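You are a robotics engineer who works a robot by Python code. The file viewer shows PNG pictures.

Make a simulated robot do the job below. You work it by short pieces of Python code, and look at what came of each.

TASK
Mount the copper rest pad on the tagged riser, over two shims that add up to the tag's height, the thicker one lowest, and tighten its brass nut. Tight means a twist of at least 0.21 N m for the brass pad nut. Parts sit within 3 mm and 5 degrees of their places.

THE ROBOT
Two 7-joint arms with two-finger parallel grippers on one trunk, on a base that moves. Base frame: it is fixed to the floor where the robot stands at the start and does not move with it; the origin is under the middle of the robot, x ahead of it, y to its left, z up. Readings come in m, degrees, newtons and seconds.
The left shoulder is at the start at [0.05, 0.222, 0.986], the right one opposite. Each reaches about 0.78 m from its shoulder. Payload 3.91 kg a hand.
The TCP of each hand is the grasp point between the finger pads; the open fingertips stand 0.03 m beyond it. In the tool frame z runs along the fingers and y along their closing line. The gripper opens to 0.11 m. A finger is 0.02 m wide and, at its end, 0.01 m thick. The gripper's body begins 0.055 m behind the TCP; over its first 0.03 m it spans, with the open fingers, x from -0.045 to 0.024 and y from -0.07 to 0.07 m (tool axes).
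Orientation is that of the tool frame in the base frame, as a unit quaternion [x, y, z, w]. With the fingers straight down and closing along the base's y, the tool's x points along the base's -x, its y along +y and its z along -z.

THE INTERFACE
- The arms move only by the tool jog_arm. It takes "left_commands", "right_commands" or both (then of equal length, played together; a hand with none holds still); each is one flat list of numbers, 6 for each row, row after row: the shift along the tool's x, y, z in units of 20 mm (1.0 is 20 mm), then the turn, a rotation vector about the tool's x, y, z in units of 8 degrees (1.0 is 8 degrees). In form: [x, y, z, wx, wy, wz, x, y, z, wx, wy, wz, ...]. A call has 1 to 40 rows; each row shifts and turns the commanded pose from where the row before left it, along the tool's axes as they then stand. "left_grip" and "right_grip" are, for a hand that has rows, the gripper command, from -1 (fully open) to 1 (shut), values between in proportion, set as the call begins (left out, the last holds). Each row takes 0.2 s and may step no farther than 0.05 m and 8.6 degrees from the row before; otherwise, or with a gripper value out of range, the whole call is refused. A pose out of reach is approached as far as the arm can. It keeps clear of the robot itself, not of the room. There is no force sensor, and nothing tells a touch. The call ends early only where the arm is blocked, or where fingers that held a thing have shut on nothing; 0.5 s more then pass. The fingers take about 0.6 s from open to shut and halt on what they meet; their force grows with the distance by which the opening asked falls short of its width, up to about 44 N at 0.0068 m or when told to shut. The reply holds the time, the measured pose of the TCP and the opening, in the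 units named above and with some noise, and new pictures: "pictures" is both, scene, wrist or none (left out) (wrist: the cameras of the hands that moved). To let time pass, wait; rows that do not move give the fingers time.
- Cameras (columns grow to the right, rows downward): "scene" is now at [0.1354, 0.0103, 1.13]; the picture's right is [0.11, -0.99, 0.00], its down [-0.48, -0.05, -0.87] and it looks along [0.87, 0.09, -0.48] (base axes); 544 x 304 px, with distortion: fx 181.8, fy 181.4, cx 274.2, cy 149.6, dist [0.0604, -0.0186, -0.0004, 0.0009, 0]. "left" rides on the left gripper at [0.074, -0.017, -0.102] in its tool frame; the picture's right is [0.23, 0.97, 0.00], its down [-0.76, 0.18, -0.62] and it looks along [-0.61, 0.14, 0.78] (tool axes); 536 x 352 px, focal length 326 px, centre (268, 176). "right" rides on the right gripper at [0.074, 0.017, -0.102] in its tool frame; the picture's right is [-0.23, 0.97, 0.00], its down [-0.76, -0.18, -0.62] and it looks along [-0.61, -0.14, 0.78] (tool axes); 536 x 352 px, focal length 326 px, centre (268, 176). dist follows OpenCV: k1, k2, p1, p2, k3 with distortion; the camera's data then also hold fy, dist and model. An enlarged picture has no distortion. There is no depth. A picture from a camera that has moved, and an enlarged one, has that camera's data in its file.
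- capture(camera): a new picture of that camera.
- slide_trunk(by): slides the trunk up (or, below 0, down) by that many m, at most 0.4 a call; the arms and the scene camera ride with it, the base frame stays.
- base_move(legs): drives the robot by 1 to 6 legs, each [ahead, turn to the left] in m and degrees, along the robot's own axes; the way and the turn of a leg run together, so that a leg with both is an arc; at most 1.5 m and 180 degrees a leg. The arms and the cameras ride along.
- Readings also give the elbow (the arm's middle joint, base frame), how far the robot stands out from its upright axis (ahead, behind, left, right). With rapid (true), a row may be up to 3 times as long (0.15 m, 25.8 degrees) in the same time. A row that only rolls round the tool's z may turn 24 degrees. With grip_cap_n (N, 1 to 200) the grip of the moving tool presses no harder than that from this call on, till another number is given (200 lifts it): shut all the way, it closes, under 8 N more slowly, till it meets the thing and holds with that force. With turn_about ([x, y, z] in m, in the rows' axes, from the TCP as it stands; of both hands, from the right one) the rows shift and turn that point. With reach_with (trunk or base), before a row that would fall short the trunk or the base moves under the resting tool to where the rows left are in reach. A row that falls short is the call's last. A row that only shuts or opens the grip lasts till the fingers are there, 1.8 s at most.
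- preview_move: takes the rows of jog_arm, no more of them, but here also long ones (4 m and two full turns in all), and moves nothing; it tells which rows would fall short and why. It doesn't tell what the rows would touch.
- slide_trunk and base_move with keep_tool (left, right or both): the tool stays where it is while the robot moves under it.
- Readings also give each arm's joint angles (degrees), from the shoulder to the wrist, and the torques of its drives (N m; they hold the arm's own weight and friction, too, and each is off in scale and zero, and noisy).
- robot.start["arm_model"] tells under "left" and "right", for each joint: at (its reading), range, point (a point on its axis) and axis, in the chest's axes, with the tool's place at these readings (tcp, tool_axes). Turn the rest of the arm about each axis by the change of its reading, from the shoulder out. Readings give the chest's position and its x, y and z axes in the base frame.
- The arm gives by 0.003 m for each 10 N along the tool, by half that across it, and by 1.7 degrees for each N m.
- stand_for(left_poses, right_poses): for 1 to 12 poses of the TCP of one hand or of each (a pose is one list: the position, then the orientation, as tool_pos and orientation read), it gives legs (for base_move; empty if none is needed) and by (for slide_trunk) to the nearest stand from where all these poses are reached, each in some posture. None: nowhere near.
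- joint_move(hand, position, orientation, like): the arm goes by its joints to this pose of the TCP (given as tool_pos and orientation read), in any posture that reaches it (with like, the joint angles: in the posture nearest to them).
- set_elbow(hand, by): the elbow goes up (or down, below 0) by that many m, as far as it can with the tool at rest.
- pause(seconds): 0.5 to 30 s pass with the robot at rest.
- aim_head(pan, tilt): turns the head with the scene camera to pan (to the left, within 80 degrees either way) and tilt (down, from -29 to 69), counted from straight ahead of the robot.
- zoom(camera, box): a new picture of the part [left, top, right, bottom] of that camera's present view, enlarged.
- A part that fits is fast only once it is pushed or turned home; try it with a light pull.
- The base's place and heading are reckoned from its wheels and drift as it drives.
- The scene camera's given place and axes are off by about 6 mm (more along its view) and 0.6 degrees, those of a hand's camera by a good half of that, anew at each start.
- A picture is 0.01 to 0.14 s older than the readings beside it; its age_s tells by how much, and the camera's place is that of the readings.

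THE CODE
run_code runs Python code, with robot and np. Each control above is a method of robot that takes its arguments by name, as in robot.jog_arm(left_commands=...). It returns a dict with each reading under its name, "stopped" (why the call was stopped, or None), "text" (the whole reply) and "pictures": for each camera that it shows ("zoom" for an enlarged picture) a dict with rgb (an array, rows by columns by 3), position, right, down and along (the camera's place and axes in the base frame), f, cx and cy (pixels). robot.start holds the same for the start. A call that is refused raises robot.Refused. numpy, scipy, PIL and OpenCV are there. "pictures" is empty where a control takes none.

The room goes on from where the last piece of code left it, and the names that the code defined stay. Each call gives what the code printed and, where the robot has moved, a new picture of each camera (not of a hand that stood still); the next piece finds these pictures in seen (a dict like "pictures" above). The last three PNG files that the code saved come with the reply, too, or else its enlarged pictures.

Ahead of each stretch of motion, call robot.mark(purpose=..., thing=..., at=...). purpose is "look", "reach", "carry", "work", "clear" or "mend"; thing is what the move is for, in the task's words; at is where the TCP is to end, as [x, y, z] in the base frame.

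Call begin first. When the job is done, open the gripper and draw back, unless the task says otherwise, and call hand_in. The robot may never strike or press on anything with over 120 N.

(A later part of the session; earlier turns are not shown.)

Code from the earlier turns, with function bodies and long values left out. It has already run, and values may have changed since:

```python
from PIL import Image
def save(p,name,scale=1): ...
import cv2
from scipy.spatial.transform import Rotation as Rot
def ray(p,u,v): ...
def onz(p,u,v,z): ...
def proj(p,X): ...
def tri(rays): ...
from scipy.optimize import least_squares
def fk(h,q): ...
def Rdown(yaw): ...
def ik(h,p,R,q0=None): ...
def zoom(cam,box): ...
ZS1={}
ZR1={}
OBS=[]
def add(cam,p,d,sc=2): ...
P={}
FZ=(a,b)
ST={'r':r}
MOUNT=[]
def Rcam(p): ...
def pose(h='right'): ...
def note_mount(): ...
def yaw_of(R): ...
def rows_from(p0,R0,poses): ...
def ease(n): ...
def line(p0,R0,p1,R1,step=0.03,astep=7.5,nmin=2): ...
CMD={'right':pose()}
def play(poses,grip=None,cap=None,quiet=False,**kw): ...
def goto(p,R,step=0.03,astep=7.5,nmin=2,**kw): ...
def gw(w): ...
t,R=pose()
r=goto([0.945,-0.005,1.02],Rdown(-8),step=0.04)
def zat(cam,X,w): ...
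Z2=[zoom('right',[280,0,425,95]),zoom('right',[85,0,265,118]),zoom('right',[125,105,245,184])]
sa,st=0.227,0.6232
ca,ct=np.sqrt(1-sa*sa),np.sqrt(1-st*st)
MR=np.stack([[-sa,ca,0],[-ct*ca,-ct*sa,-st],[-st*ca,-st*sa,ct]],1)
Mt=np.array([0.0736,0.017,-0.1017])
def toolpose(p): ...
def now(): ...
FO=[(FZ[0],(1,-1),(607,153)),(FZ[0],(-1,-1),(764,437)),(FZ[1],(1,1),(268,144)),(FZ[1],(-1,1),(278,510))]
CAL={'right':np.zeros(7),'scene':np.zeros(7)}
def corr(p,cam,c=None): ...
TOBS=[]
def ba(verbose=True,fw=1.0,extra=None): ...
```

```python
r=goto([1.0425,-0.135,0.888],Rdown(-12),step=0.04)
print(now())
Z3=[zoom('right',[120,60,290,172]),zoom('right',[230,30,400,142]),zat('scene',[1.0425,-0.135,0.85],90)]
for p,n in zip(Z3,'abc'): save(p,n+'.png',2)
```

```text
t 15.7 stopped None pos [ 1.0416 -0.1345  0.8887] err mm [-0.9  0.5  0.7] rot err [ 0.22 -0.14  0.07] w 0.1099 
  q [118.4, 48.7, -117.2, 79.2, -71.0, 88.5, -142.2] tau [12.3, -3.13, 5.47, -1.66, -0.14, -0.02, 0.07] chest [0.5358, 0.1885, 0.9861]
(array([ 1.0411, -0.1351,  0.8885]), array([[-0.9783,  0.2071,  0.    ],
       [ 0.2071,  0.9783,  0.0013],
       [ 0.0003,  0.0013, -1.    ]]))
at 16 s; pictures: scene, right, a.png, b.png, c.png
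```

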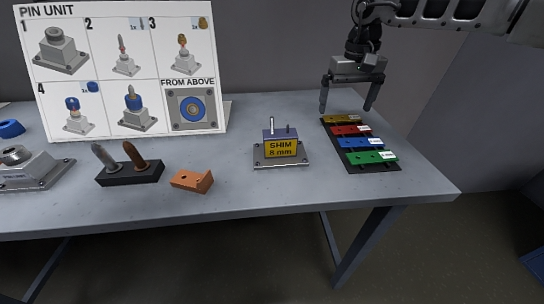

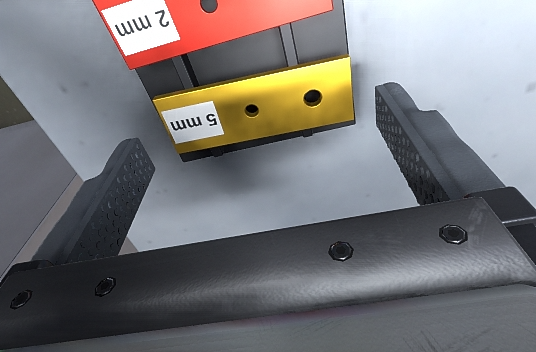

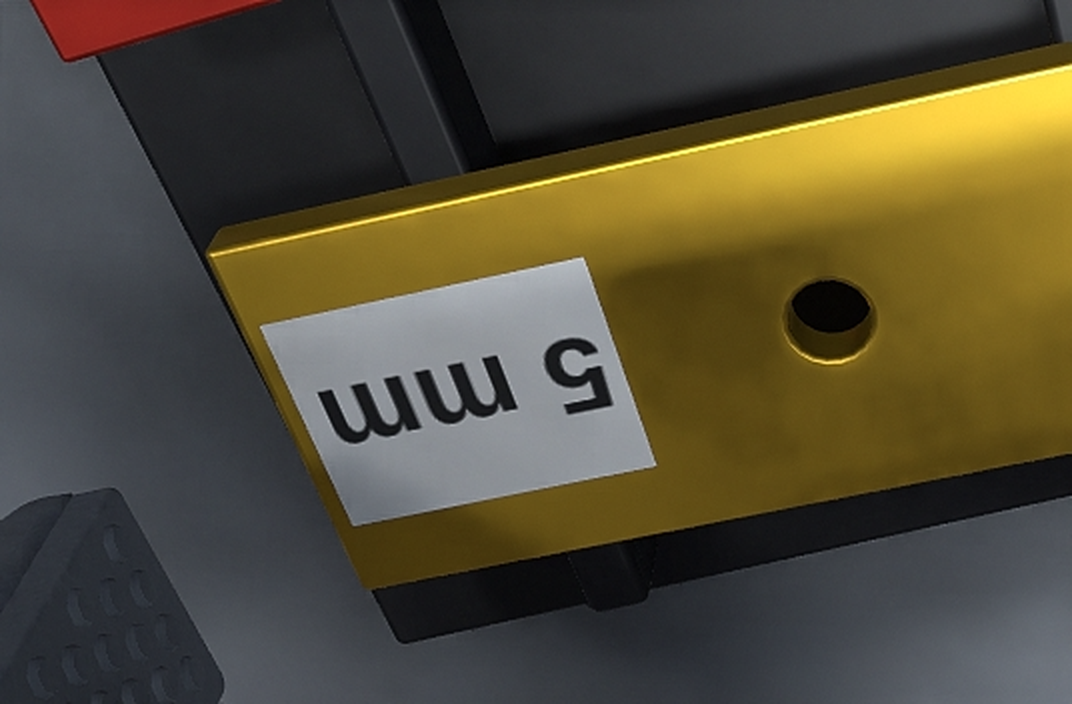

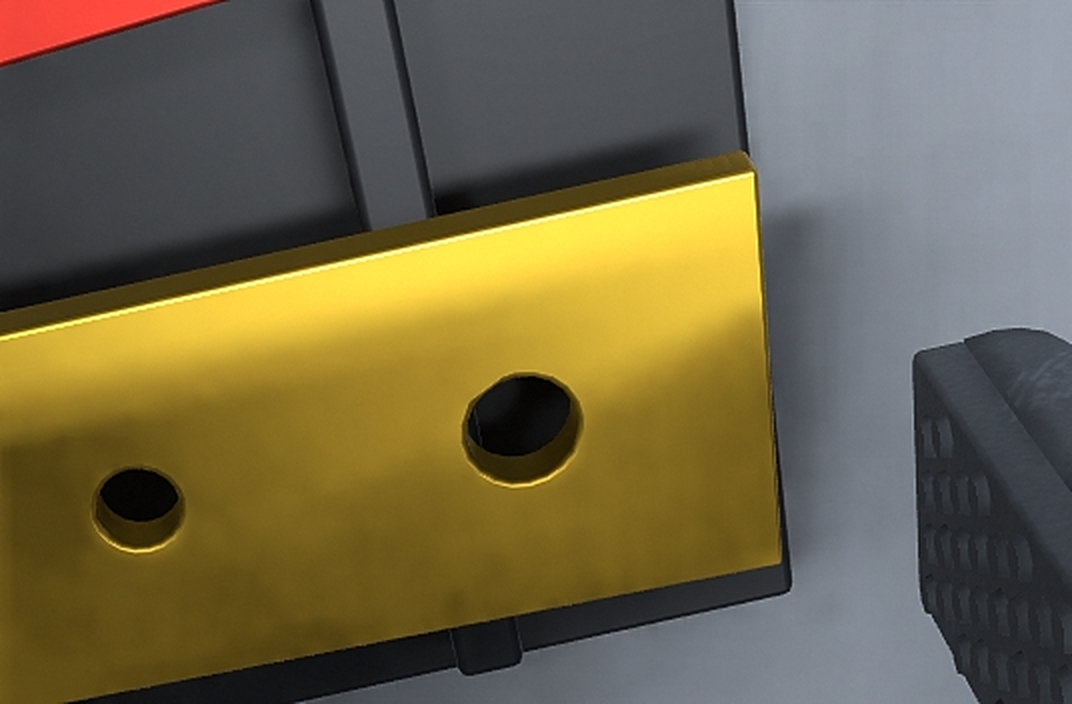

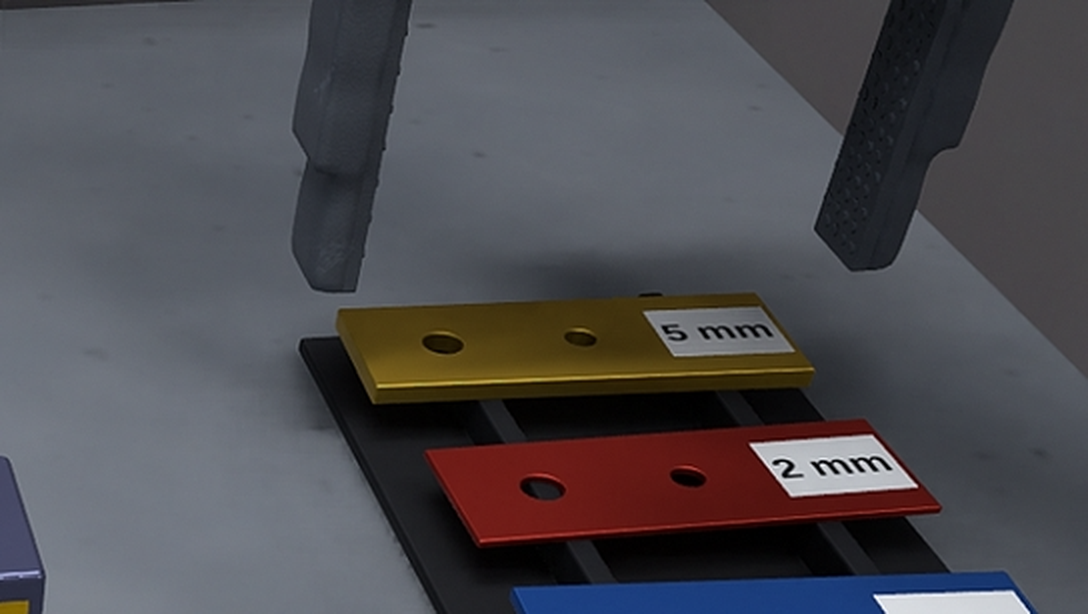

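```python
add('right',Z3[0],dict(yS=(830.5,320.5)))
add('right',Z3[1],dict(yS=(139,509),yB=(522.5,430)))
add('scene',Z3[2],dict(yB=(442,342.5),yS=(580.5,337),rB=(543,487),rS=(688,476)))
T3=now()
FO2=[('right',p,toolpose(p),s,uv) for p,s,uv in FO]+[('scene',Z3[2],T3,(1,1),(356,292)),('scene',Z3[2],T3,(1,-1),(851,272)),('scene',Z3[2],T3,(-1,-1),(813,229))]
def ba(verbose=True,fw=1.0,extra=None):
    names=[n for n in sorted({o[2] for o in OBS}) if sum(o[2]==n for o in OBS)>1]
    for n in names:
        if n not in P: P[n]=tri([ray(corr(o[1],o[0]),o[3],o[4]) for o in OBS if o[2]==n])[0]
    ob=[o for o in OBS if o[2] in names];tn=sorted({o[3] for o in TOBS})
    for n in tn: P.setdefault(n,np.array([0,0,0.025]))
    alln=names+tn
    def f(x,parts=False):
        C={'right':x[:7],'scene':x[7:14]};hx,zt=x[14:16];X=dict(zip(alln,x[16:].reshape(-1,3)));cc={}
        def cp(cam,p):
            k=(cam,p['f'],p['cx'],p['cy'],tuple(p['position']))
            if k not in cc: cc[k]=corr(p,cam,C[cam])
            return cc[k]
        r1=[(proj(cp(o[0],o[1]),X[o[2]])[0]-[o[3],o[4]])/0.6 for o in ob]
        r1+=[(proj(cp(o[0],o[1]),o[2][0]+o[2][1]@X[o[3]])[0]-[o[4],o[5]])/0.6 for o in TOBS]
        r2=[]
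        for cam,p,(t,R),(sx,sy),uv in FO2:
            r2.append((proj(cp(cam,p),t+R@np.array([sx*hx,sy*0.05495,zt]))[0]-np.array(uv)/2)/(3 if cam=='right' else 1.2)*fw)
        pr=np.r_[x[:3]/0.004,x[3:6]/0.007,x[6]/0.003,x[7:10]/0.007,x[10:13]/0.011,x[13]/0.003,(hx-0.01)/0.001,(zt-0.03)/0.0005]
        ex=extra(X) if extra else []
        if parts: return r1,r2,pr
        return np.r_[np.ravel(r1),np.ravel(r2),pr,ex]
    x0=np.r_[CAL['right'],CAL['scene'],0.01,0.03,np.ravel([P[n] for n in alln])]
    s=least_squares(f,x0,x_scale=0.001,max_nfev=8);x=s.x;sd=np.sqrt(np.diag(np.linalg.inv(s.jac.T@s.jac)))
    CAL['right'],CAL['scene']=x[:7].copy(),x[7:14].copy()
    for n,X in zip(alln,x[16:].reshape(-1,3)): P[n]=X
    r1,r2,pr=f(x,True)
    print('cost',round(s.cost,1),'rms px',np.sqrt(np.mean(np.square(r1))).round(2)*0.6,'fing',np.round(np.ravel(r2),1),'hx,zt',x[14:16])
    for k,i in(('right',0),('scene',7)): print(k,(x[i:i+3]*1e3).round(2),np.degrees(x[i+3:i+6]).round(2),x[i+6].round(4),'sd',(sd[i:i+3]*1e3).round(2),np.degrees(sd[i+3:i+6]).round(2),sd[i+6].round(4))
    for o,rr in zip(ob+[(o[0],0,o[3]) for o in TOBS],r1):
        if np.abs(rr).max()>2.5: print('  big',o[0],o[2],(rr*0.6).round(1))
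    if verbose:
        for n,e in zip(alln,sd[16:].reshape(-1,3)):
            if verbose is True or n in verbose: print(n,P[n],(e*1e3).round(2))
ba()
zy=(P['yB'][2]+P['yS'][2])/2
def oz(cam,p,u,v,z): return onz(corr(p,cam),u/2,v/2,z)
cs=[oz('right',Z3[1],778,564,zy),oz('right',Z3[0],362,591,zy),oz('right',Z3[0],206,255,zy),oz('right',Z3[1],754,171,zy)]
print(np.array(cs),[np.linalg.norm(cs[i]-cs[(i+1)%4]).round(4) for i in range(4)],np.mean(cs,0))
d=cs[0]+cs[3]-cs[1]-cs[2];print('yaw',np.degrees(np.arctan2(d[1],d[0]))-90)
print('hole dia',np.linalg.norm(oz('right',Z3[1],462,430,zy)-oz('right',Z3[1],583,430,zy)),np.linalg.norm(oz('right',Z3[1],93,509,zy)-oz('right',Z3[1],185,509,zy)))
print('plate corner',tri([ray(corr(Z3[1],'right'),790/2,593/2),ray(corr(Z3[2],'scene'),300/2,339/2),ray(corr(Z2[2],'right'),982/2,615/2)]))
```

```text
cost 49.8 rms px 0.46199999999999997 fing [ 1.3 -0.1  2.3  0.8 -1.2 -1.1 -0.7 -2.9  1.4 -0.5  0.7 -2.   0.1 -2.6] hx,zt [0.01 0.03]
right [ 5.02 -1.41 -4.11] [0.18 0.22 0.44] 0.0068 sd [0.23 0.41 0.65] [0.07 0.06 0.12] 0.0025
scene [-1.6  -2.86  8.85] [-0.35 -0.22  0.72] 0.0017 sd [0.88 1.45 1.5 ] [0.19 0.12 0.14] 0.0029
  big right yS [-1.6 -0.2]
bBL [0.9989 0.1137 0.8359] [0.78 0.45 1.11]
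bBR [0.98   0.0148 0.8357] [0.47 0.29 0.86]
bFL [0.9384 0.1253 0.8366] [0.7  0.46 1.11]
bFR [0.9197 0.0263 0.8362] [0.53 0.39 1.06]
dowel [0.9559 0.0546 0.9065] [0.42 0.25 0.78]
gB [ 0.8899 -0.0796  0.8383] [0.3  0.43 1.02]
gS [ 0.8848 -0.1106  0.8385] [0.28 0.51 1.05]
rB [ 0.9933 -0.0997  0.8359] [0.37 0.34 0.79]
rS [ 0.9879 -0.1309  0.8358] [0.37 0.41 0.82]
stud [0.9617 0.0857 0.9261] [0.44 0.29 0.75]
uB [ 0.9426 -0.0898  0.8372] [0.36 0.42 0.96]
uS [ 0.9351 -0.1206  0.8369] [0.35 0.51 0.99]
yB [ 1.0472 -0.1063  0.8378] [0.3  0.2  0.68]
yS [ 1.0402 -0.1374  0.8376] [0.3  0.24 0.71]
[[ 1.0679 -0.0911  0.8377]
 [ 1.0458 -0.1881  0.8377]
 [ 1.0131 -0.1803  0.8377]
 [ 1.0351 -0.0835  0.8377]] [np.float64(0.0995), np.float64(0.0336), np.float64(0.0993), np.float64(0.0337)] [ 1.0405 -0.1357  0.8377]
yaw -12.794785814342333
hole dia 0.009792254036466235 0.007612999580108402
plate corner (array([ 1.081 , -0.0903,  0.8222]), [np.float64(8.408646609508138e-05), np.float64(8.016057290283112e-05), np.float64(0.00012559594731309732)])
at 16 s; pictures: none, as the robot has not moved
```

```python
r=goto([1.0411,-0.1357,0.8593],Rdown(-12.8),step=0.012)
p,R=now();print(p,yaw_of(R))
if not r['stopped'] and np.linalg.norm(p-[1.0407,-0.1357,0.8595])<0.0025:
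    r=play([CMD['right']],grip=1,cap=30)
    print(now())
Z4=[zoom('right',[110,90,290,208]),zoom('right',[230,50,410,168]),zat('scene',[1.0405,-0.135,0.84],90)]
for p,n in zip(Z4,'abc'): save(p,n+'.png',2)
```

```text
t 16.8 stopped None pos [ 1.0399 -0.1365  0.8598] err mm [-1.2 -0.8  0.5] rot err [ 0.09 -0.24 -0.06] w 0.1099 
  q [115.8, 50.0, -117.8, 81.5, -72.8, 85.1, -140.3] tau [11.73, -2.26, 5.67, -1.52, -0.1, -0.02, 0.05] chest [0.5359, 0.1885, 0.9861]
[ 1.04   -0.1368  0.8599] -12.923164121467707
t 17.6 stopped None pos [ 1.0402 -0.1364  0.86  ] err mm [-0.9 -0.7  0.7] rot err [ 0.09 -0.24 -0.06] w 0.0987 
  q [115.8, 50.0, -117.8, 81.5, -72.8, 85.1, -140.2] tau [11.45, -3.25, 5.71, -1.84, -0.05, 0.0, 0.03] chest [0.5359, 0.1885, 0.9861]
(array([ 1.0396, -0.1369,  0.8587]), array([[-0.9751,  0.2218,  0.0027],
       [ 0.2218,  0.9751,  0.0028],
       [-0.002 ,  0.0034, -1.    ]]))
at 18 s; pictures: scene, right, a.png, b.png, c.png
```

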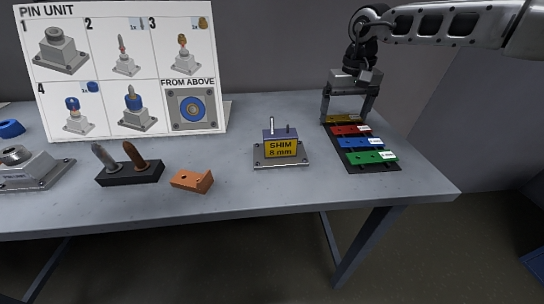

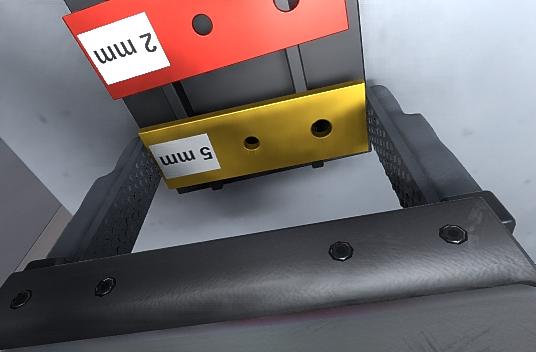

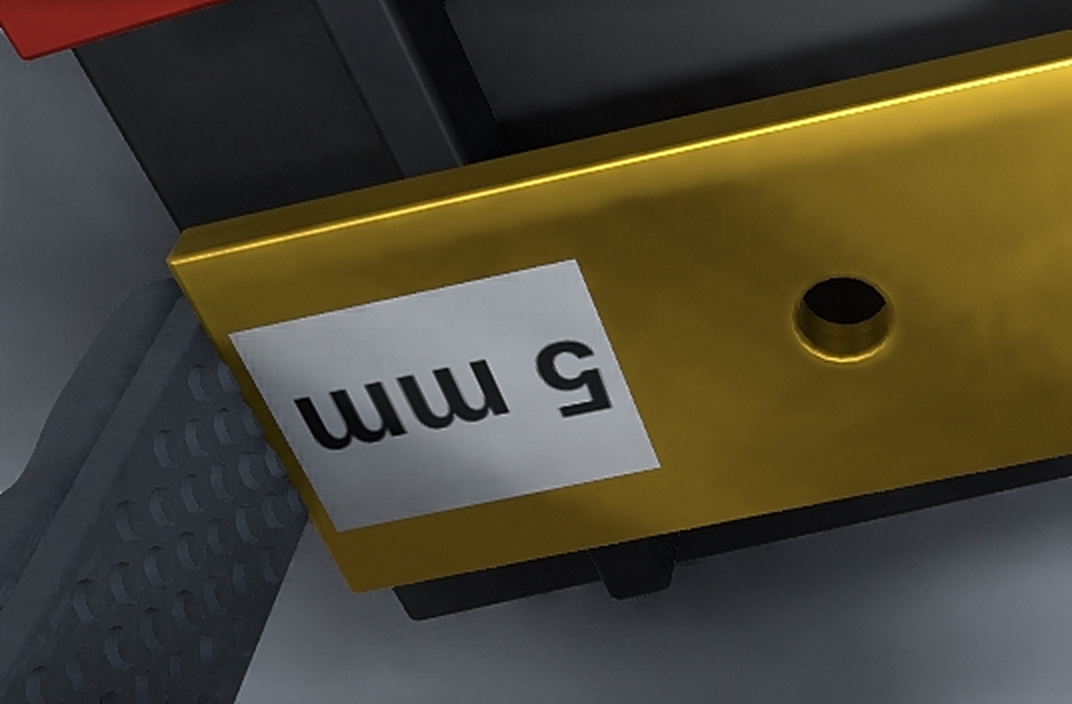

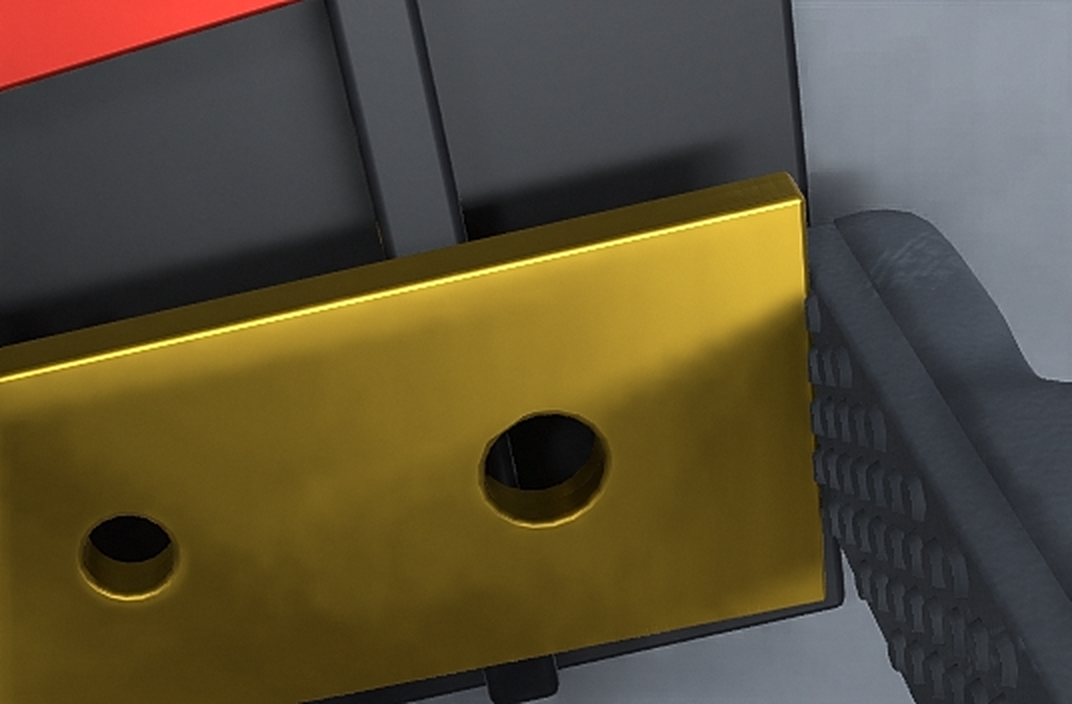

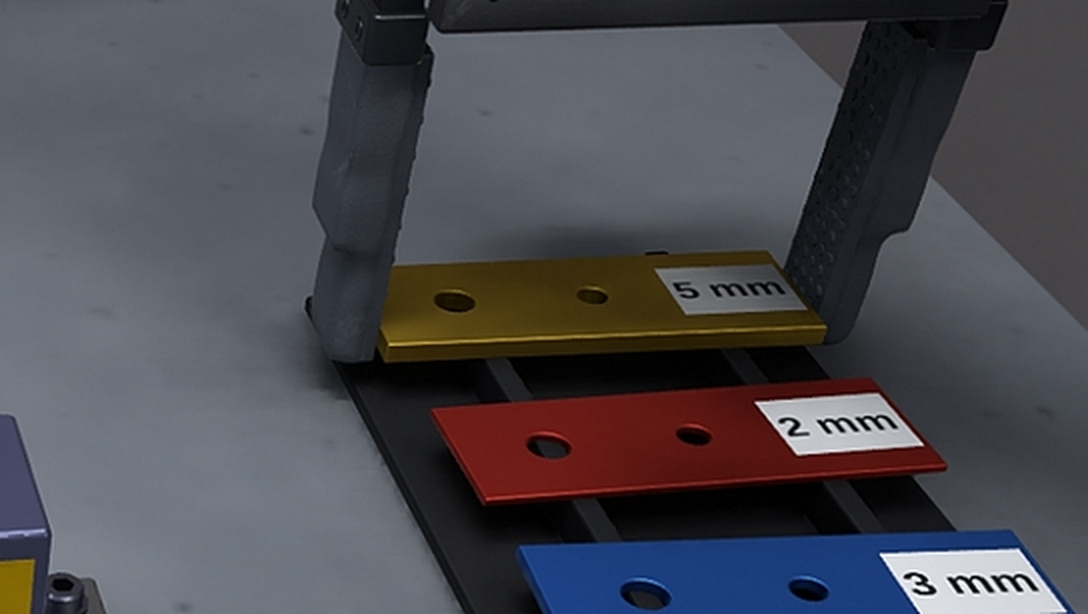

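```python
def nrm(p,u,v): return np.array([(u/2-p['cx'])/p['f'],(v/2-p['cy'])/p['f']])
print(nrm(Z3[2],543,487),nrm(Z4[2],549,446),nrm(ZS1['rack'],356,178),Z3[2]['position'],Z4[2]['position'],Z3[2]['along'],Z4[2]['along'],ZS1['rack']['along'])
def tcam(p):
    q=dict(p);q['position']=Mt;q['right'],q['down'],q['along']=MR.T;return corr(q,'right')
def intool(p,u,v,z): return onz(tcam(p),u/2,v/2,z)
for z in (0.0215,0.0225):
    cs=[intool(Z4[1],824,599,z),intool(Z4[0],354,593,z),intool(Z4[0],167,263,z),intool(Z4[1],802,199,z)]
    print(np.array(cs),intool(Z4[1],544,468.5,z),intool(Z4[1],130,557,z))
hB=intool(Z4[1],544,468.5,0.0222);hS=intool(Z4[1],130,557,0.0222)
def bez(ps,R0,R1,step=0.035,astep=7.5,rs=(0.1,0.9)):
    ps=[np.array(x,float) for x in ps];n=len(ps)-1
    from math import comb
    tt=np.linspace(0,1,400);C=sum(comb(n,i)*np.outer(tt**i*(1-tt)**(n-i),ps[i]) for i in range(n+1))
    L=np.r_[0,np.cumsum(np.linalg.norm(np.diff(C,axis=0),axis=1))]
    w=Rot.from_matrix(R0.T@R1).as_rotvec()
    m=int(max(3,np.ceil(1.33*L[-1]/step),np.ceil(1.33*np.degrees(np.linalg.norm(w))/astep/(rs[1]-rs[0]))))
    out=[]
    for s in ease(m):
        p=np.array([np.interp(s*L[-1],L,C[:,k]) for k in range(3)]);a=np.clip((s-rs[0])/(rs[1]-rs[0]),0,1)
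        out.append((p,R0@Rot.from_rotvec(w*a).as_matrix()))
    return out
d=P['bFL']+P['bBL']-P['bFR']-P['bBR'];RY=np.degrees(np.arctan2(d[1],d[0]))-90
dv=Rdown(0)@(hB-hS);sy=np.degrees(np.arctan2(dv[1],dv[0]))-90;print(RY,sy)
R1=Rdown(RY-sy);tg=P['stud']-R1@hB;tg[2]=0.959;print(tg)
robot.mark(purpose='carry',thing='5 mm shim',at=[float(tg[0]),float(tg[1]),0.915])
p0,R0=CMD['right']
path=bez([p0,p0+[0,0,0.12],[tg[0]+0.005,tg[1]-0.03,1.01],tg],R0,R1)
print(np.array([p for p,_ in path]))
r=play(path)
T5=now();print(T5)
Z5=[zoom('right',[230,75,350,154]),zoom('right',[170,0,370,131]),zoom('scene',[228,105,338,167])]
for p,n in zip(Z5,'abc'): save(p,n+'.png',2)
```

```text
[ 0.3558 -0.1083] [ 0.3559 -0.108 ] [ 0.3574 -0.1121] [0.6609 0.1644 1.1114] [0.6609 0.1644 1.1114] [ 0.7268 -0.2072 -0.6549] [ 0.7267 -0.2072 -0.6549] [ 0.7258 -0.2059 -0.6564]
[[-0.0173  0.0492  0.0215]
 [-0.0176 -0.0495  0.0215]
 [ 0.0157 -0.0496  0.0215]
 [ 0.016   0.0492  0.0215]] [-0.0006  0.0296  0.0215] [-0.0009 -0.002   0.0215]
[[-0.018   0.0494  0.0225]
 [-0.0183 -0.05    0.0225]
 [ 0.0152 -0.0502  0.0225]
 [ 0.0155  0.0495  0.0225]] [-0.0012  0.0297  0.0225] [-0.0015 -0.0022  0.0225]
-10.785263714001303 0.48504727735286224
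[0.9549 0.0568 0.959 ]
[[ 1.0408 -0.135   0.8726]
 [ 1.0388 -0.131   0.8929]
 [ 1.0337 -0.1208  0.9169]
 [ 1.025  -0.103   0.9402]
 [ 1.0132 -0.0787  0.9596]
 [ 0.9998 -0.0506  0.9733]
 [ 0.9862 -0.0213  0.9809]
 [ 0.9737  0.0067  0.9825]
 [ 0.9635  0.0309  0.9781]
 [ 0.9572  0.0483  0.9688]
 [ 0.9549  0.0568  0.959 ]]
t 20.2 stopped None pos [0.9544 0.0558 0.9597] err mm [-0.5 -1.   0.7] rot err [-0.11  0.01 -0.21] w 0.0987 
  q [128.9, 33.4, -109.9, 98.0, -58.1, 89.3, -109.8] tau [11.01, -0.48, 5.41, -2.97, -0.02, -0.01, -0.01] chest [0.536, 0.1889, 0.9865]
(array([0.9543, 0.0562, 0.9598]), array([[-0.98  ,  0.1989, -0.0023],
       [ 0.1989,  0.98  , -0.0005],
       [ 0.0021, -0.0009, -1.    ]]))
at 20 s; pictures: scene, right, a.png, b.png, c.png
```

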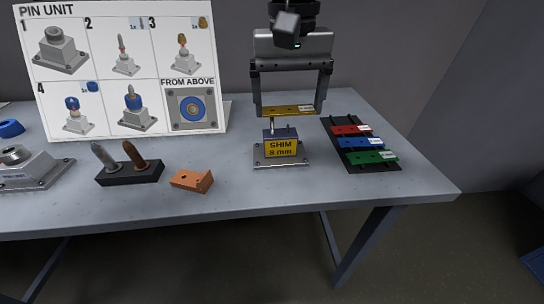

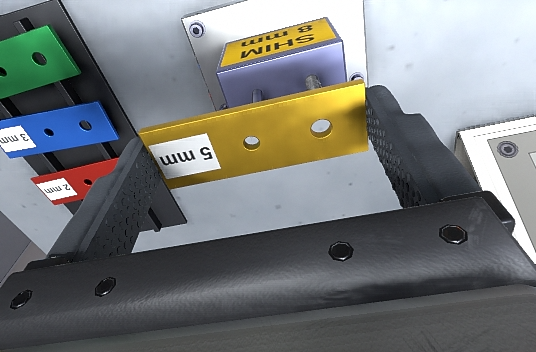

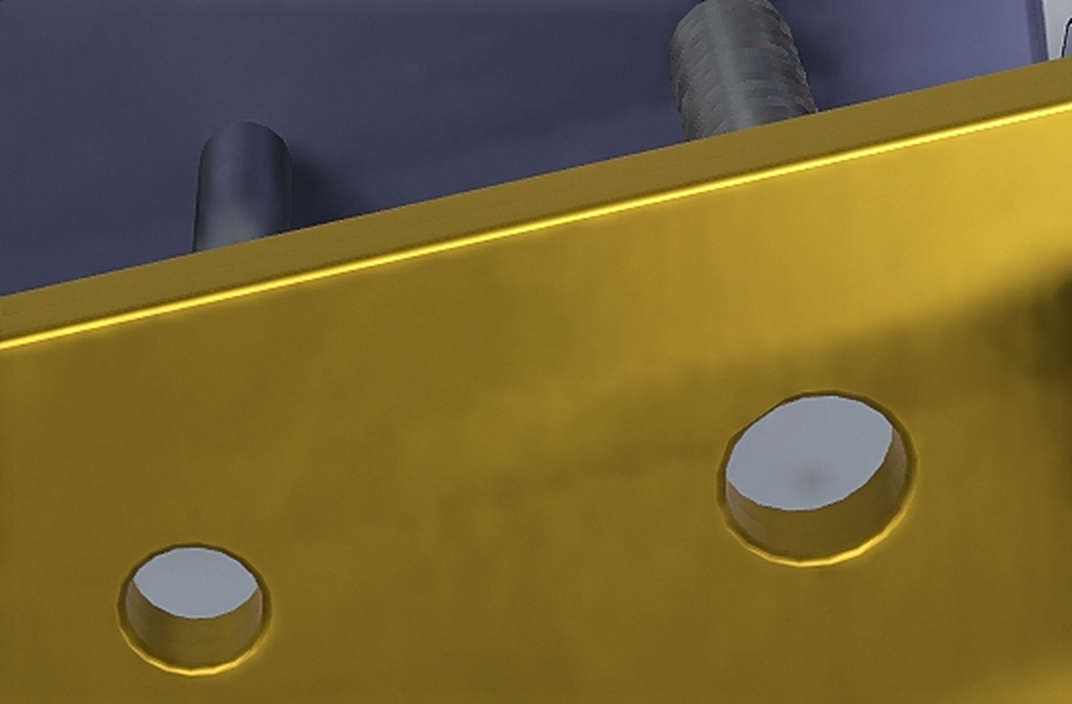

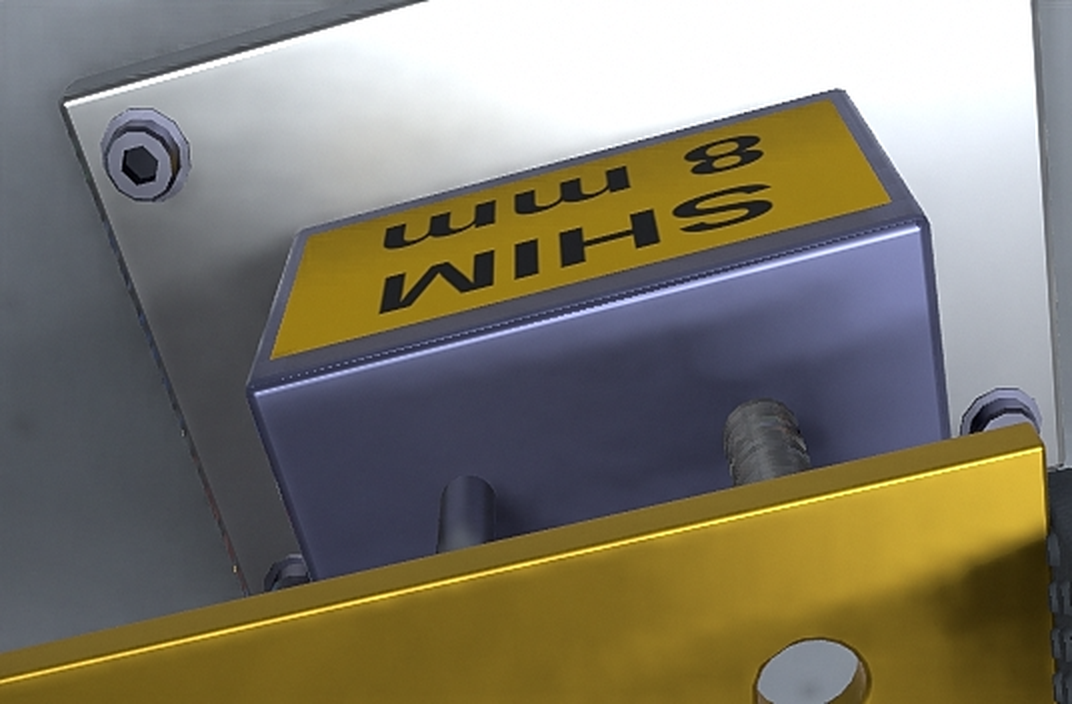

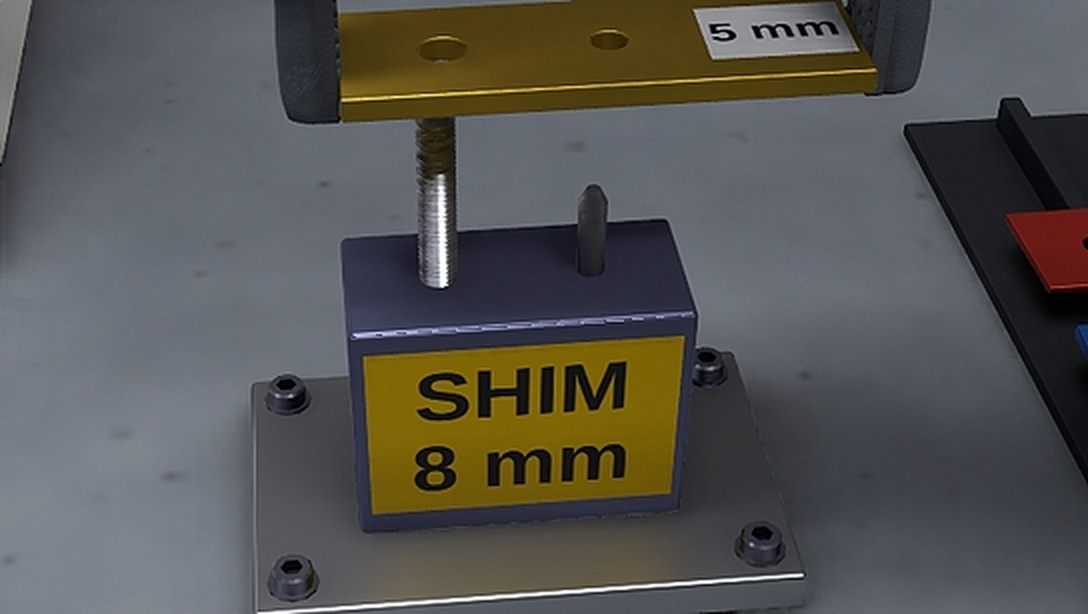

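```python
Z5.append(zoom('right',[0,40,160,145]));save(Z5[3],'a.png',2)
Z5.append(zoom('scene',[255,92,325,132]));save(Z5[4],'b.png',2)
```

```text
at 20 s; pictures: a.png, b.png
```

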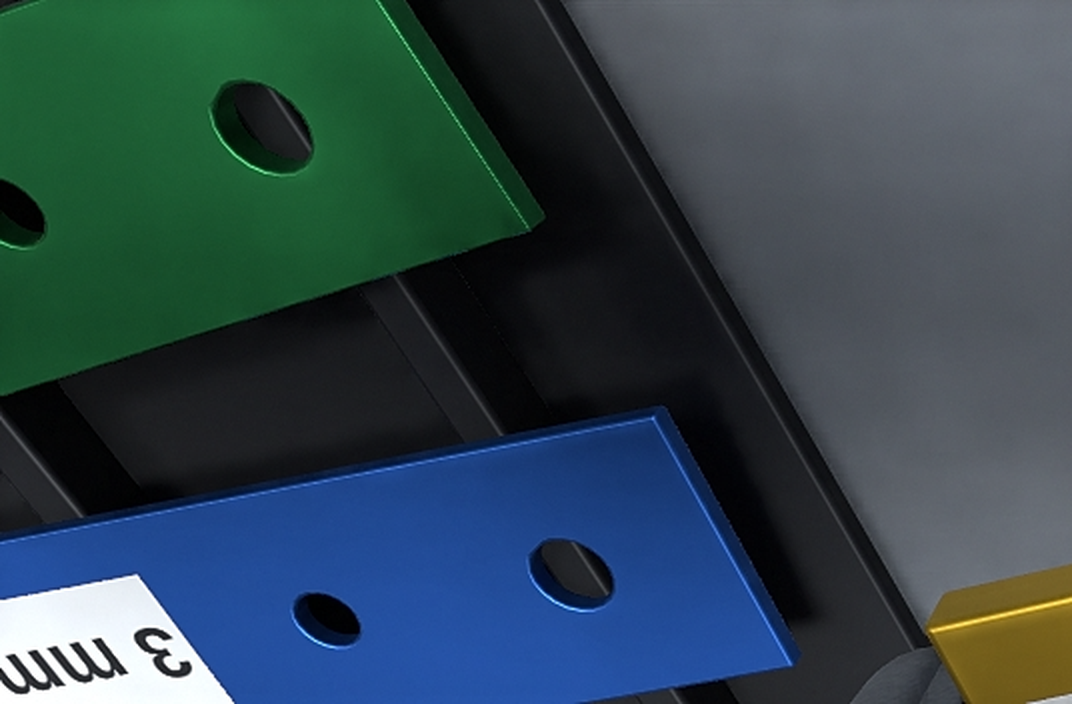

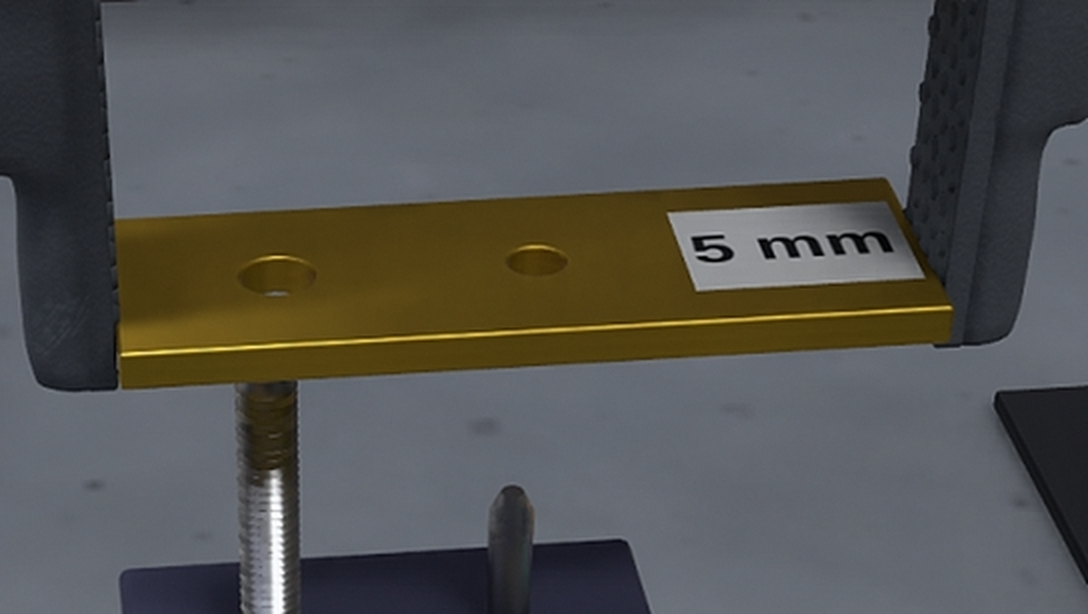

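```python
# observations: (cam, stop, pic, name, u, v, sigma); names starting with '@' ride with the tool
TS={1:toolpose(ZR1['riser']),2:toolpose(Z2[0]),3:T3,4:toolpose(Z4[0]),5:T5}
OB=[]
def ad(cam,stop,p,d,sig=0.6,sc=2):
    for k,(u,v) in d.items(): OB.append((cam,stop,{kk:vv for kk,vv in p.items() if kk!='rgb'},k,u/sc,v/sc,sig))
for cam,p,n,u,v in OBS:
    if cam=='right': st=min(TS,key=lambda k:np.linalg.norm(toolpose(p)[0]-TS[k][0]))
    else: st=3 if p['cx']==Z3[2]['cx'] and p['f']==Z3[2]['f'] else 1
    OB.append((cam,st,p,n,u,v,0.6))
ad('scene',1,ZS1['riser'],dict(tTL=(374,302),tTR=(696,281),tBL=(385,460),tBR=(681,439)),0.8)
ad('right',1,ZR1['riser'],dict(tTL=(772,369),tTR=(283,389),tBL=(762,249),tBR=(308,268)),0.8)
ad('right',2,Z2[0],dict(tTR=(261,115),tBR=(215,15)),0.8)
ad('right',5,Z5[1],dict(tTL=(891,202),tTR=(270,360),tBL=(831,100),tBR=(308,236),bFR=(139.5,165)),0.8)
ad('right',5,Z5[3],dict(gB=(262,128),uB=(571.5,574.5),uS=(327,620)),0.8)
ad('scene',5,Z5[2],dict(tTL=(363,356),tTR=(683,335),tBL=(373,514),tBR=(670,493),bFL=(293,565),bFR=(761,532),bBL=(286,384),bBR=(707,357),dowel=(593,187)),0.8)
ad('right',5,Z5[0],{'@yB':(816.5,478.5),'@yS':(194,609)},1.0)
ad('scene',5,Z5[4],{'@yB':(276.5,275),'@yS':(537,260),'@l1':(667,212),'@l2':(883,201),'@l3':(925,278),'@l4':(695,291)},0.8)
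ad('scene',4,Z4[2],{'@yB':(454,300.5),'@yS':(592,295),'@l1':(654,268),'@l4':(687,315),'@l3':(808,308),'rB':(549,446),'rS':(694,435)},0.7)
ad('right',4,Z4[0],{'@l1':(661,467),'@l2':(338,531),'@l3':(228,335),'@l4':(576,259)},0.8)
FN={(1,1):'@f++',(1,-1):'@f+-',(-1,1):'@f-+',(-1,-1):'@f--'}
for cam,p,T,s,uv in FO2:
    ad(cam,1 if cam=='right' else 3,p,{FN[s]:uv},3 if cam=='right' else 1.5);P[FN[s]]=np.array([s[0]*.01,s[1]*.055,.03])
CONS=[lambda X:np.r_[[(X[FN[s]]-[s[0]*.01,s[1]*.05495,.03])/[0.0003,0.0002,0.0003] for s in FN]].ravel(),
      lambda X:np.array([X['bFL'][2]-X['bFR'][2],X['bBL'][2]-X['bBR'][2],X['bFL'][2]-X['bBL'][2],X['gB'][2]-X['rB'][2]-.002,X['uB'][2]-X['rB'][2]-.001,X['yB'][2]-X['rB'][2]-.003]+[X[c+'B'][2]-X[c+'S'][2] for c in 'gruy'])/0.0001]
DT={};DS={}
def rv(w): return cv2.Rodrigues(np.asarray(w,float))[0]
def ba2(show=(),sp=0.0005,sr=0.1):
    names=sorted({o[3] for o in OB});st=sorted(TS);ss=sorted({o[1] for o in OB if o[0]=='scene'})
    for n in names:
        if n not in P:
            rs=[]
            for o in OB:
                if o[3]==n:
                    oo,d=ray(corr(o[2],o[0]),o[4],o[5])
                    if n[0]=='@': t,R=TS[o[1]];oo,d=R.T@(oo-t),R.T@d
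                    rs.append((oo,d))
            P[n]=tri(rs)[0]
    ni=np.array([names.index(o[3]) for o in OB]);si=np.array([st.index(o[1]) for o in OB]);isS=np.array([o[0]=='scene' for o in OB]);isT=np.array([o[3][0]=='@' for o in OB])
    ssi=np.array([ss.index(o[1]) if o[0]=='scene' else 0 for o in OB])
    F=np.array([o[2]['f'] for o in OB]);UV=np.array([[o[4]-o[2]['cx'],o[5]-o[2]['cy']] for o in OB]);SG=np.array([o[6] for o in OB])
    SP=np.array([o[2]['position'] for o in OB]);SR=np.array([Rcam(o[2]) for o in OB])
    t0=np.array([TS[k][0] for k in st]);R0=np.array([TS[k][1] for k in st]);a=14+6*len(st);b=a+6*len(ss)
    def f(x,parts=False):
        dt=x[14:a].reshape(-1,6);ds=x[a:b].reshape(-1,6);X=x[b:].reshape(-1,3)
        t=(t0+dt[:,:3])[si];R=(Rot.from_rotvec(dt[:,3:]).as_matrix()@R0)[si]
        W=np.where(isT[:,None],t+np.einsum('nij,nj->ni',R,X[ni]),X[ni])
        cp=np.where(isS[:,None],SP+SR@x[7:10]+ds[ssi,:3],t+R@(Mt+MR@x[:3]))
        cR=np.where(isS[:,None,None],Rot.from_rotvec(ds[:,3:]).as_matrix()[ssi]@SR@rv(x[10:13]),R@(MR@rv(x[3:6])))
        c=np.einsum('nji,nj->ni',cR,W-cp);e=(c[:,:2]/c[:,2:]*(F*(1+np.where(isS,x[13],x[6])))[:,None]-UV)
        if parts: return e
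        XD=dict(zip(names,X))
        return np.r_[(e/SG[:,None]).ravel(),x[:3]/0.004,x[3:6]/0.007,x[6]/0.002,x[7:10]/0.007,x[10:13]/0.011,x[13]/0.003,(dt[:,:3]/sp).ravel(),(dt[:,3:]/np.radians(sr)).ravel(),(ds[:,:3]/0.0004).ravel(),(ds[:,3:]/np.radians(0.07)).ravel(),np.concatenate([np.ravel(c(XD)) for c in CONS])]
    x0=np.r_[CAL['right'],CAL['scene'],np.ravel([DT.get(k,np.zeros(6)) for k in st]),np.ravel([DS.get(k,np.zeros(6)) for k in ss]),np.ravel([P[n] for n in names])]
    s=least_squares(f,x0,x_scale=0.001,loss='soft_l1',f_scale=2,max_nfev=25);x=s.x;sd=np.sqrt(np.diag(np.linalg.pinv(s.jac.T@s.jac)))
    CAL['right'],CAL['scene']=x[:7].copy(),x[7:14].copy()
    DT.update(zip(st,x[14:a].reshape(-1,6).copy()));DS.update(zip(ss,x[a:b].reshape(-1,6).copy()));P.update(zip(names,x[b:].reshape(-1,3).copy()))
    e=f(x,True);print('cost',round(s.cost,1),'n',len(OB))
    for k,i in(('right',0),('scene',7)): print(k,(x[i:i+3]*1e3).round(2),np.degrees(x[i+3:i+6]).round(2),x[i+6].round(4),'sd',(sd[i:i+3]*1e3).round(2),np.degrees(sd[i+3:i+6]).round(2))
    for k in st[-5:]: print(' stop',k,(DT[k][:3]*1e3).round(2),np.degrees(DT[k][3:]).round(2))
    for o,ee in zip(OB,e):
        if np.abs(ee).max()>2.5*o[6]: print('  big',o[0],o[1],o[3],ee.round(1))
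    for n,ee in zip(names,sd[b:].reshape(-1,3)):
        if n in show: print(n,P[n],(ee*1e3).round(2))
def tp(k): return TS[k][0]+DT[k][:3],rv(DT[k][3:])@TS[k][1]
def W(k,n): t,R=tp(k);return t+R@P[n]
ba2(show=['stud','dowel','@yB','@yS','uB','uS','tTL','tTR','@l1','@l2','@l3','@l4'])
print('hole-stud',(W(5,'@yB')-P['stud'])*1e3,'hole-dowel',(W(5,'@yS')-P['dowel'])*1e3,np.linalg.norm((P['stud']-P['dowel'])[:2]),np.linalg.norm(P['@yB']-P['@yS']))
print('riser top',tri([ray(corr(ZS1['riser'],'scene'),602/2,213/2),ray(corr(Z2[0],'right'),465/2,300/2)]))
```

```text
cost 23.1 n 98
right [ 5.15 -1.02 -2.47] [ 0.42  0.28 -0.  ] -0.0004 sd [0.39 0.44 0.57] [0.14 0.11 0.16]
scene [-0.2   0.93  5.53] [-0.19 -0.44  0.28] 0.0018 sd [1.05 1.01 1.51] [0.13 0.13 0.15]
 stop 1 [-0.03  0.15 -0.15] [ 0.07 -0.    0.05]
 stop 2 [-0.27  0.01  0.17] [-0.04  0.03 -0.03]
 stop 3 [-0.06  0.42 -0.44] [ 0.02 -0.01 -0.02]
 stop 4 [ 0.16 -0.05  0.55] [-0.01  0.   -0.  ]
 stop 5 [ 0.19 -0.56 -0.07] [-0.02  0.01 -0.01]
@l1 [-0.0112 -0.0198  0.0218] [0.57 0.31 0.72]
@l2 [-0.0113 -0.0475  0.0216] [0.59 0.4  0.72]
@l3 [ 0.0083 -0.048   0.0217] [0.5  0.39 0.69]
@l4 [ 0.0085 -0.02    0.022 ] [0.48 0.31 0.7 ]
@yB [-0.001   0.0298  0.0225] [0.48 0.22 0.7 ]
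@yS [-0.0011 -0.002   0.0222] [0.5  0.26 0.7 ]
dowel [0.9554 0.0549 0.9044] [0.5  0.37 0.75]
stud [0.9613 0.0863 0.9239] [0.54 0.38 0.76]
tTL [0.9462 0.1061 0.8793] [0.61 0.44 0.88]
tTR [0.9342 0.0415 0.8794] [0.49 0.41 0.78]
uB [ 0.9421 -0.0907  0.8359] [0.47 0.51 0.69]
uS [ 0.9347 -0.1217  0.8359] [0.48 0.58 0.7 ]
hole-stud [ 0.0675 -1.6535 13.2928] hole-dowel [-0.1958 -1.527  33.1295] 0.03195441898902354 0.03188209829809197
riser top (array([0.9556, 0.0549, 0.8846]), [np.float64(0.0002713493042464797), np.float64(0.00027134930424639175)])
at 20 s; pictures: none, as the robot has not moved
```

```python
def rel(d,dyaw=0,**kw):
    p,R=CMD['right'];return goto(p+np.array(d),Rot.from_euler('z',dyaw,degrees=True).as_matrix()@R,**kw)
r=rel([0,0.0016,-0.007],step=0.004)
T6=now();print(T6)
Z6=[zoom('right',[230,75,350,154]),zoom('right',[170,0,370,131]),zoom('scene',[228,105,338,167])]
for p,n in zip(Z6,'abc'): save(p,n+'.png',2)
```

```text
t 21.1 stopped None pos [0.9559 0.0575 0.9529] err mm [ 1.  -0.9  0.9] rot err [ 0.    0.   -0.21] w 0.0987 
  q [128.1, 33.4, -110.2, 98.5, -58.8, 88.4, -109.5] tau [10.67, -1.37, 5.2, -2.86, -0.11, 0.0, 0.06] chest [0.536, 0.1889, 0.9865]
(array([0.9568, 0.0561, 0.9527]), array([[-0.98  ,  0.1992, -0.0008],
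       [ 0.1992,  0.98  ,  0.0006],
       [ 0.0009,  0.0004, -1.    ]]))
at 21 s; pictures: scene, right, a.png, b.png, c.png
```

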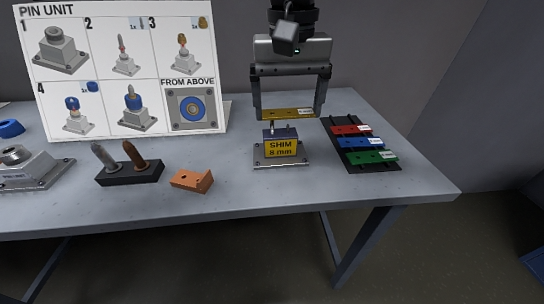

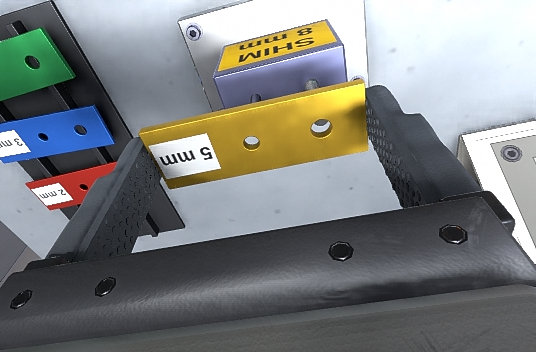

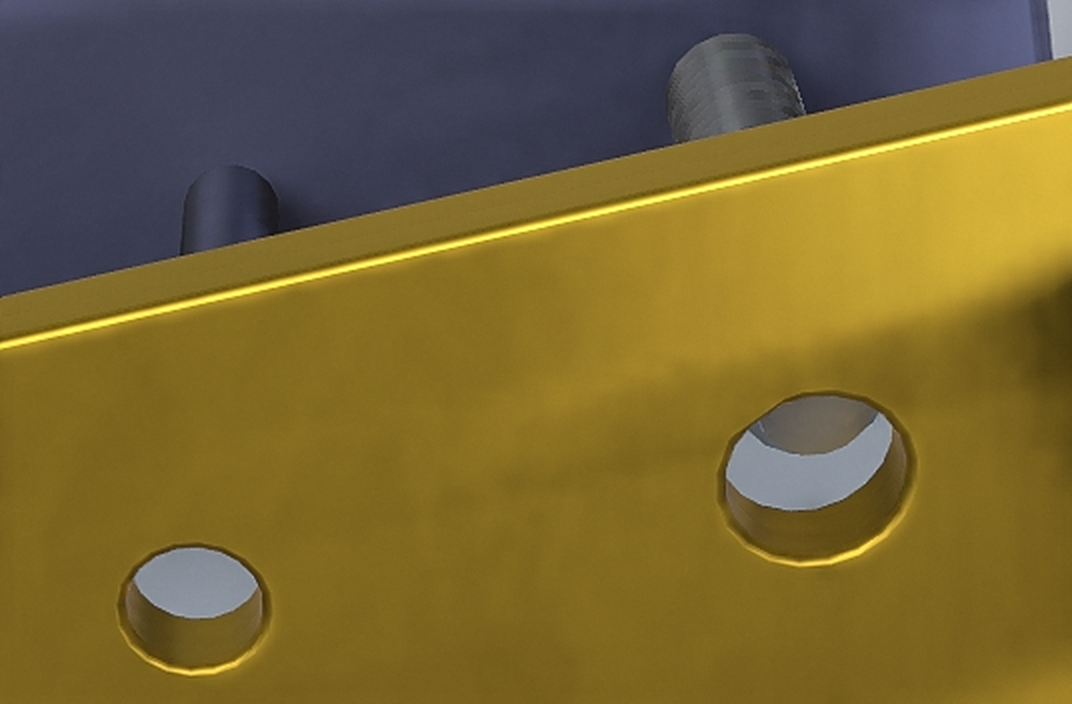

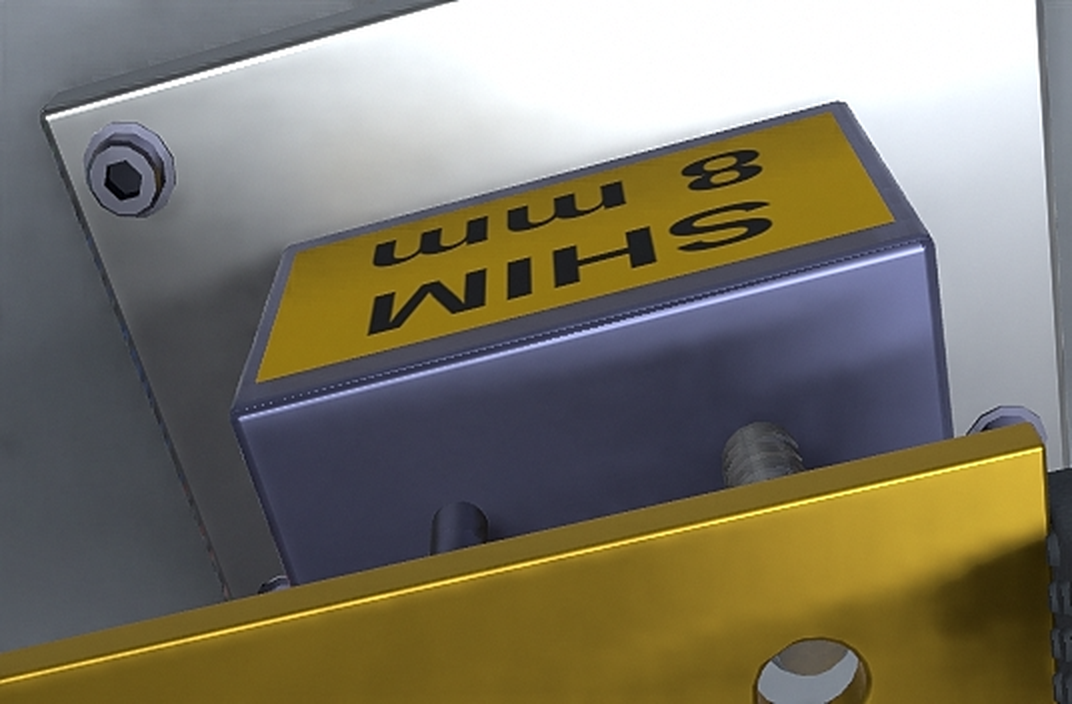

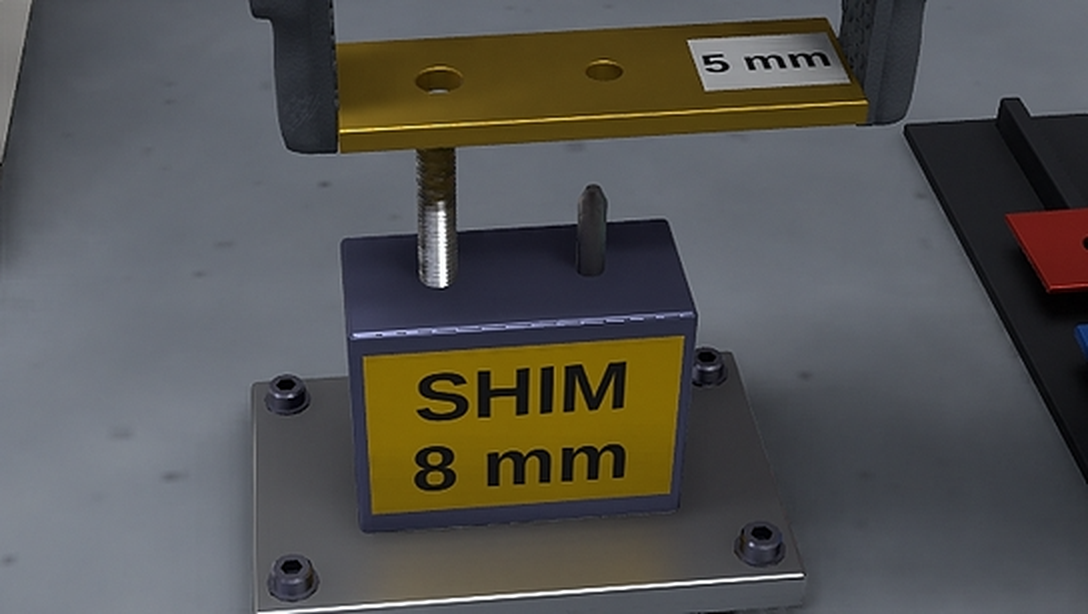

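```python
TS[6]=T6
SCN=dict(tTL=(363,356),tTR=(683,335),tBL=(373,514),tBR=(670,493),bFL=(293,565),bFR=(761,532),bBL=(286,384))
ad('right',6,Z6[1],dict(tTL=(895,221),tTR=(255,384),tBL=(832,112),tBR=(296,251),bFR=(122.5,180)),0.8)
ad('scene',6,Z6[2],{**SCN,'@yB':(439,79),'@yS':(604,70),'@l1':(687,39),'@l2':(826,32),'@l3':(851,83),'@l4':(704,91)},0.7)
ba2(show=['stud','@yB'])
print('hole-stud',(W(6,'@yB')-P['stud'])*1e3,'hole-dowel',(W(6,'@yS')-P['dowel'])*1e3,tp(5)[0],tp(6)[0])
def circ(c,r,n=48): a=np.linspace(0,2*np.pi,n,endpoint=False);return np.array(c)+r*np.stack([np.cos(a),np.sin(a),0*a],1)
def overlay(p,sets,name,sc=2):
    im=np.array(Image.fromarray(p['rgb']).resize((p['rgb'].shape[1]*sc,p['rgb'].shape[0]*sc),Image.LANCZOS))
    for uv,col in sets:
        for u,v in uv*sc: cv2.circle(im,(int(round(u-.5)),int(round(v-.5))),1,col,-1)
    Image.fromarray(im).save(name)
t,R=tp(6);tc=tcam(Z6[0])
overlay(Z6[0],[(proj(tc,(circ(P['stud'],0.003)-t)@R),(255,0,0)),(proj(tc,circ(P['@yB']+[0,0,0.005],0.0045)),(0,255,0))],'a.png')
```

```text
cost 29.7 n 116
right [ 5.21 -1.16 -2.57] [0.36 0.24 0.1 ] 0.0001 sd [0.38 0.43 0.57] [0.14 0.11 0.15]
scene [-0.71  0.86  6.12] [-0.15 -0.39  0.35] 0.0015 sd [1.   0.96 1.47] [0.12 0.13 0.15]
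 stop 2 [-0.07  0.01  0.11] [-0.03  0.02 -0.03]
 stop 3 [ 0.09  0.32 -0.4 ] [ 0.02 -0.01 -0.03]
 stop 4 [ 0.2  -0.01  0.58] [-0.01  0.   -0.  ]
 stop 5 [ 0.58 -0.54 -0.13] [-0.03 -0.01 -0.01]
 stop 6 [-1.5  -0.02  0.09] [ 0.01  0.04 -0.02]
@yB [-0.0009  0.0298  0.0223] [0.46 0.22 0.66]
stud [0.9617 0.0863 0.9239] [0.53 0.35 0.72]
hole-stud [ 0.342  -1.0736  6.6524] hole-dowel [ 0.0534 -0.9288 26.4088] [0.9549 0.0556 0.9596] [0.9553 0.0561 0.9528]
at 21 s; pictures: a.png
```

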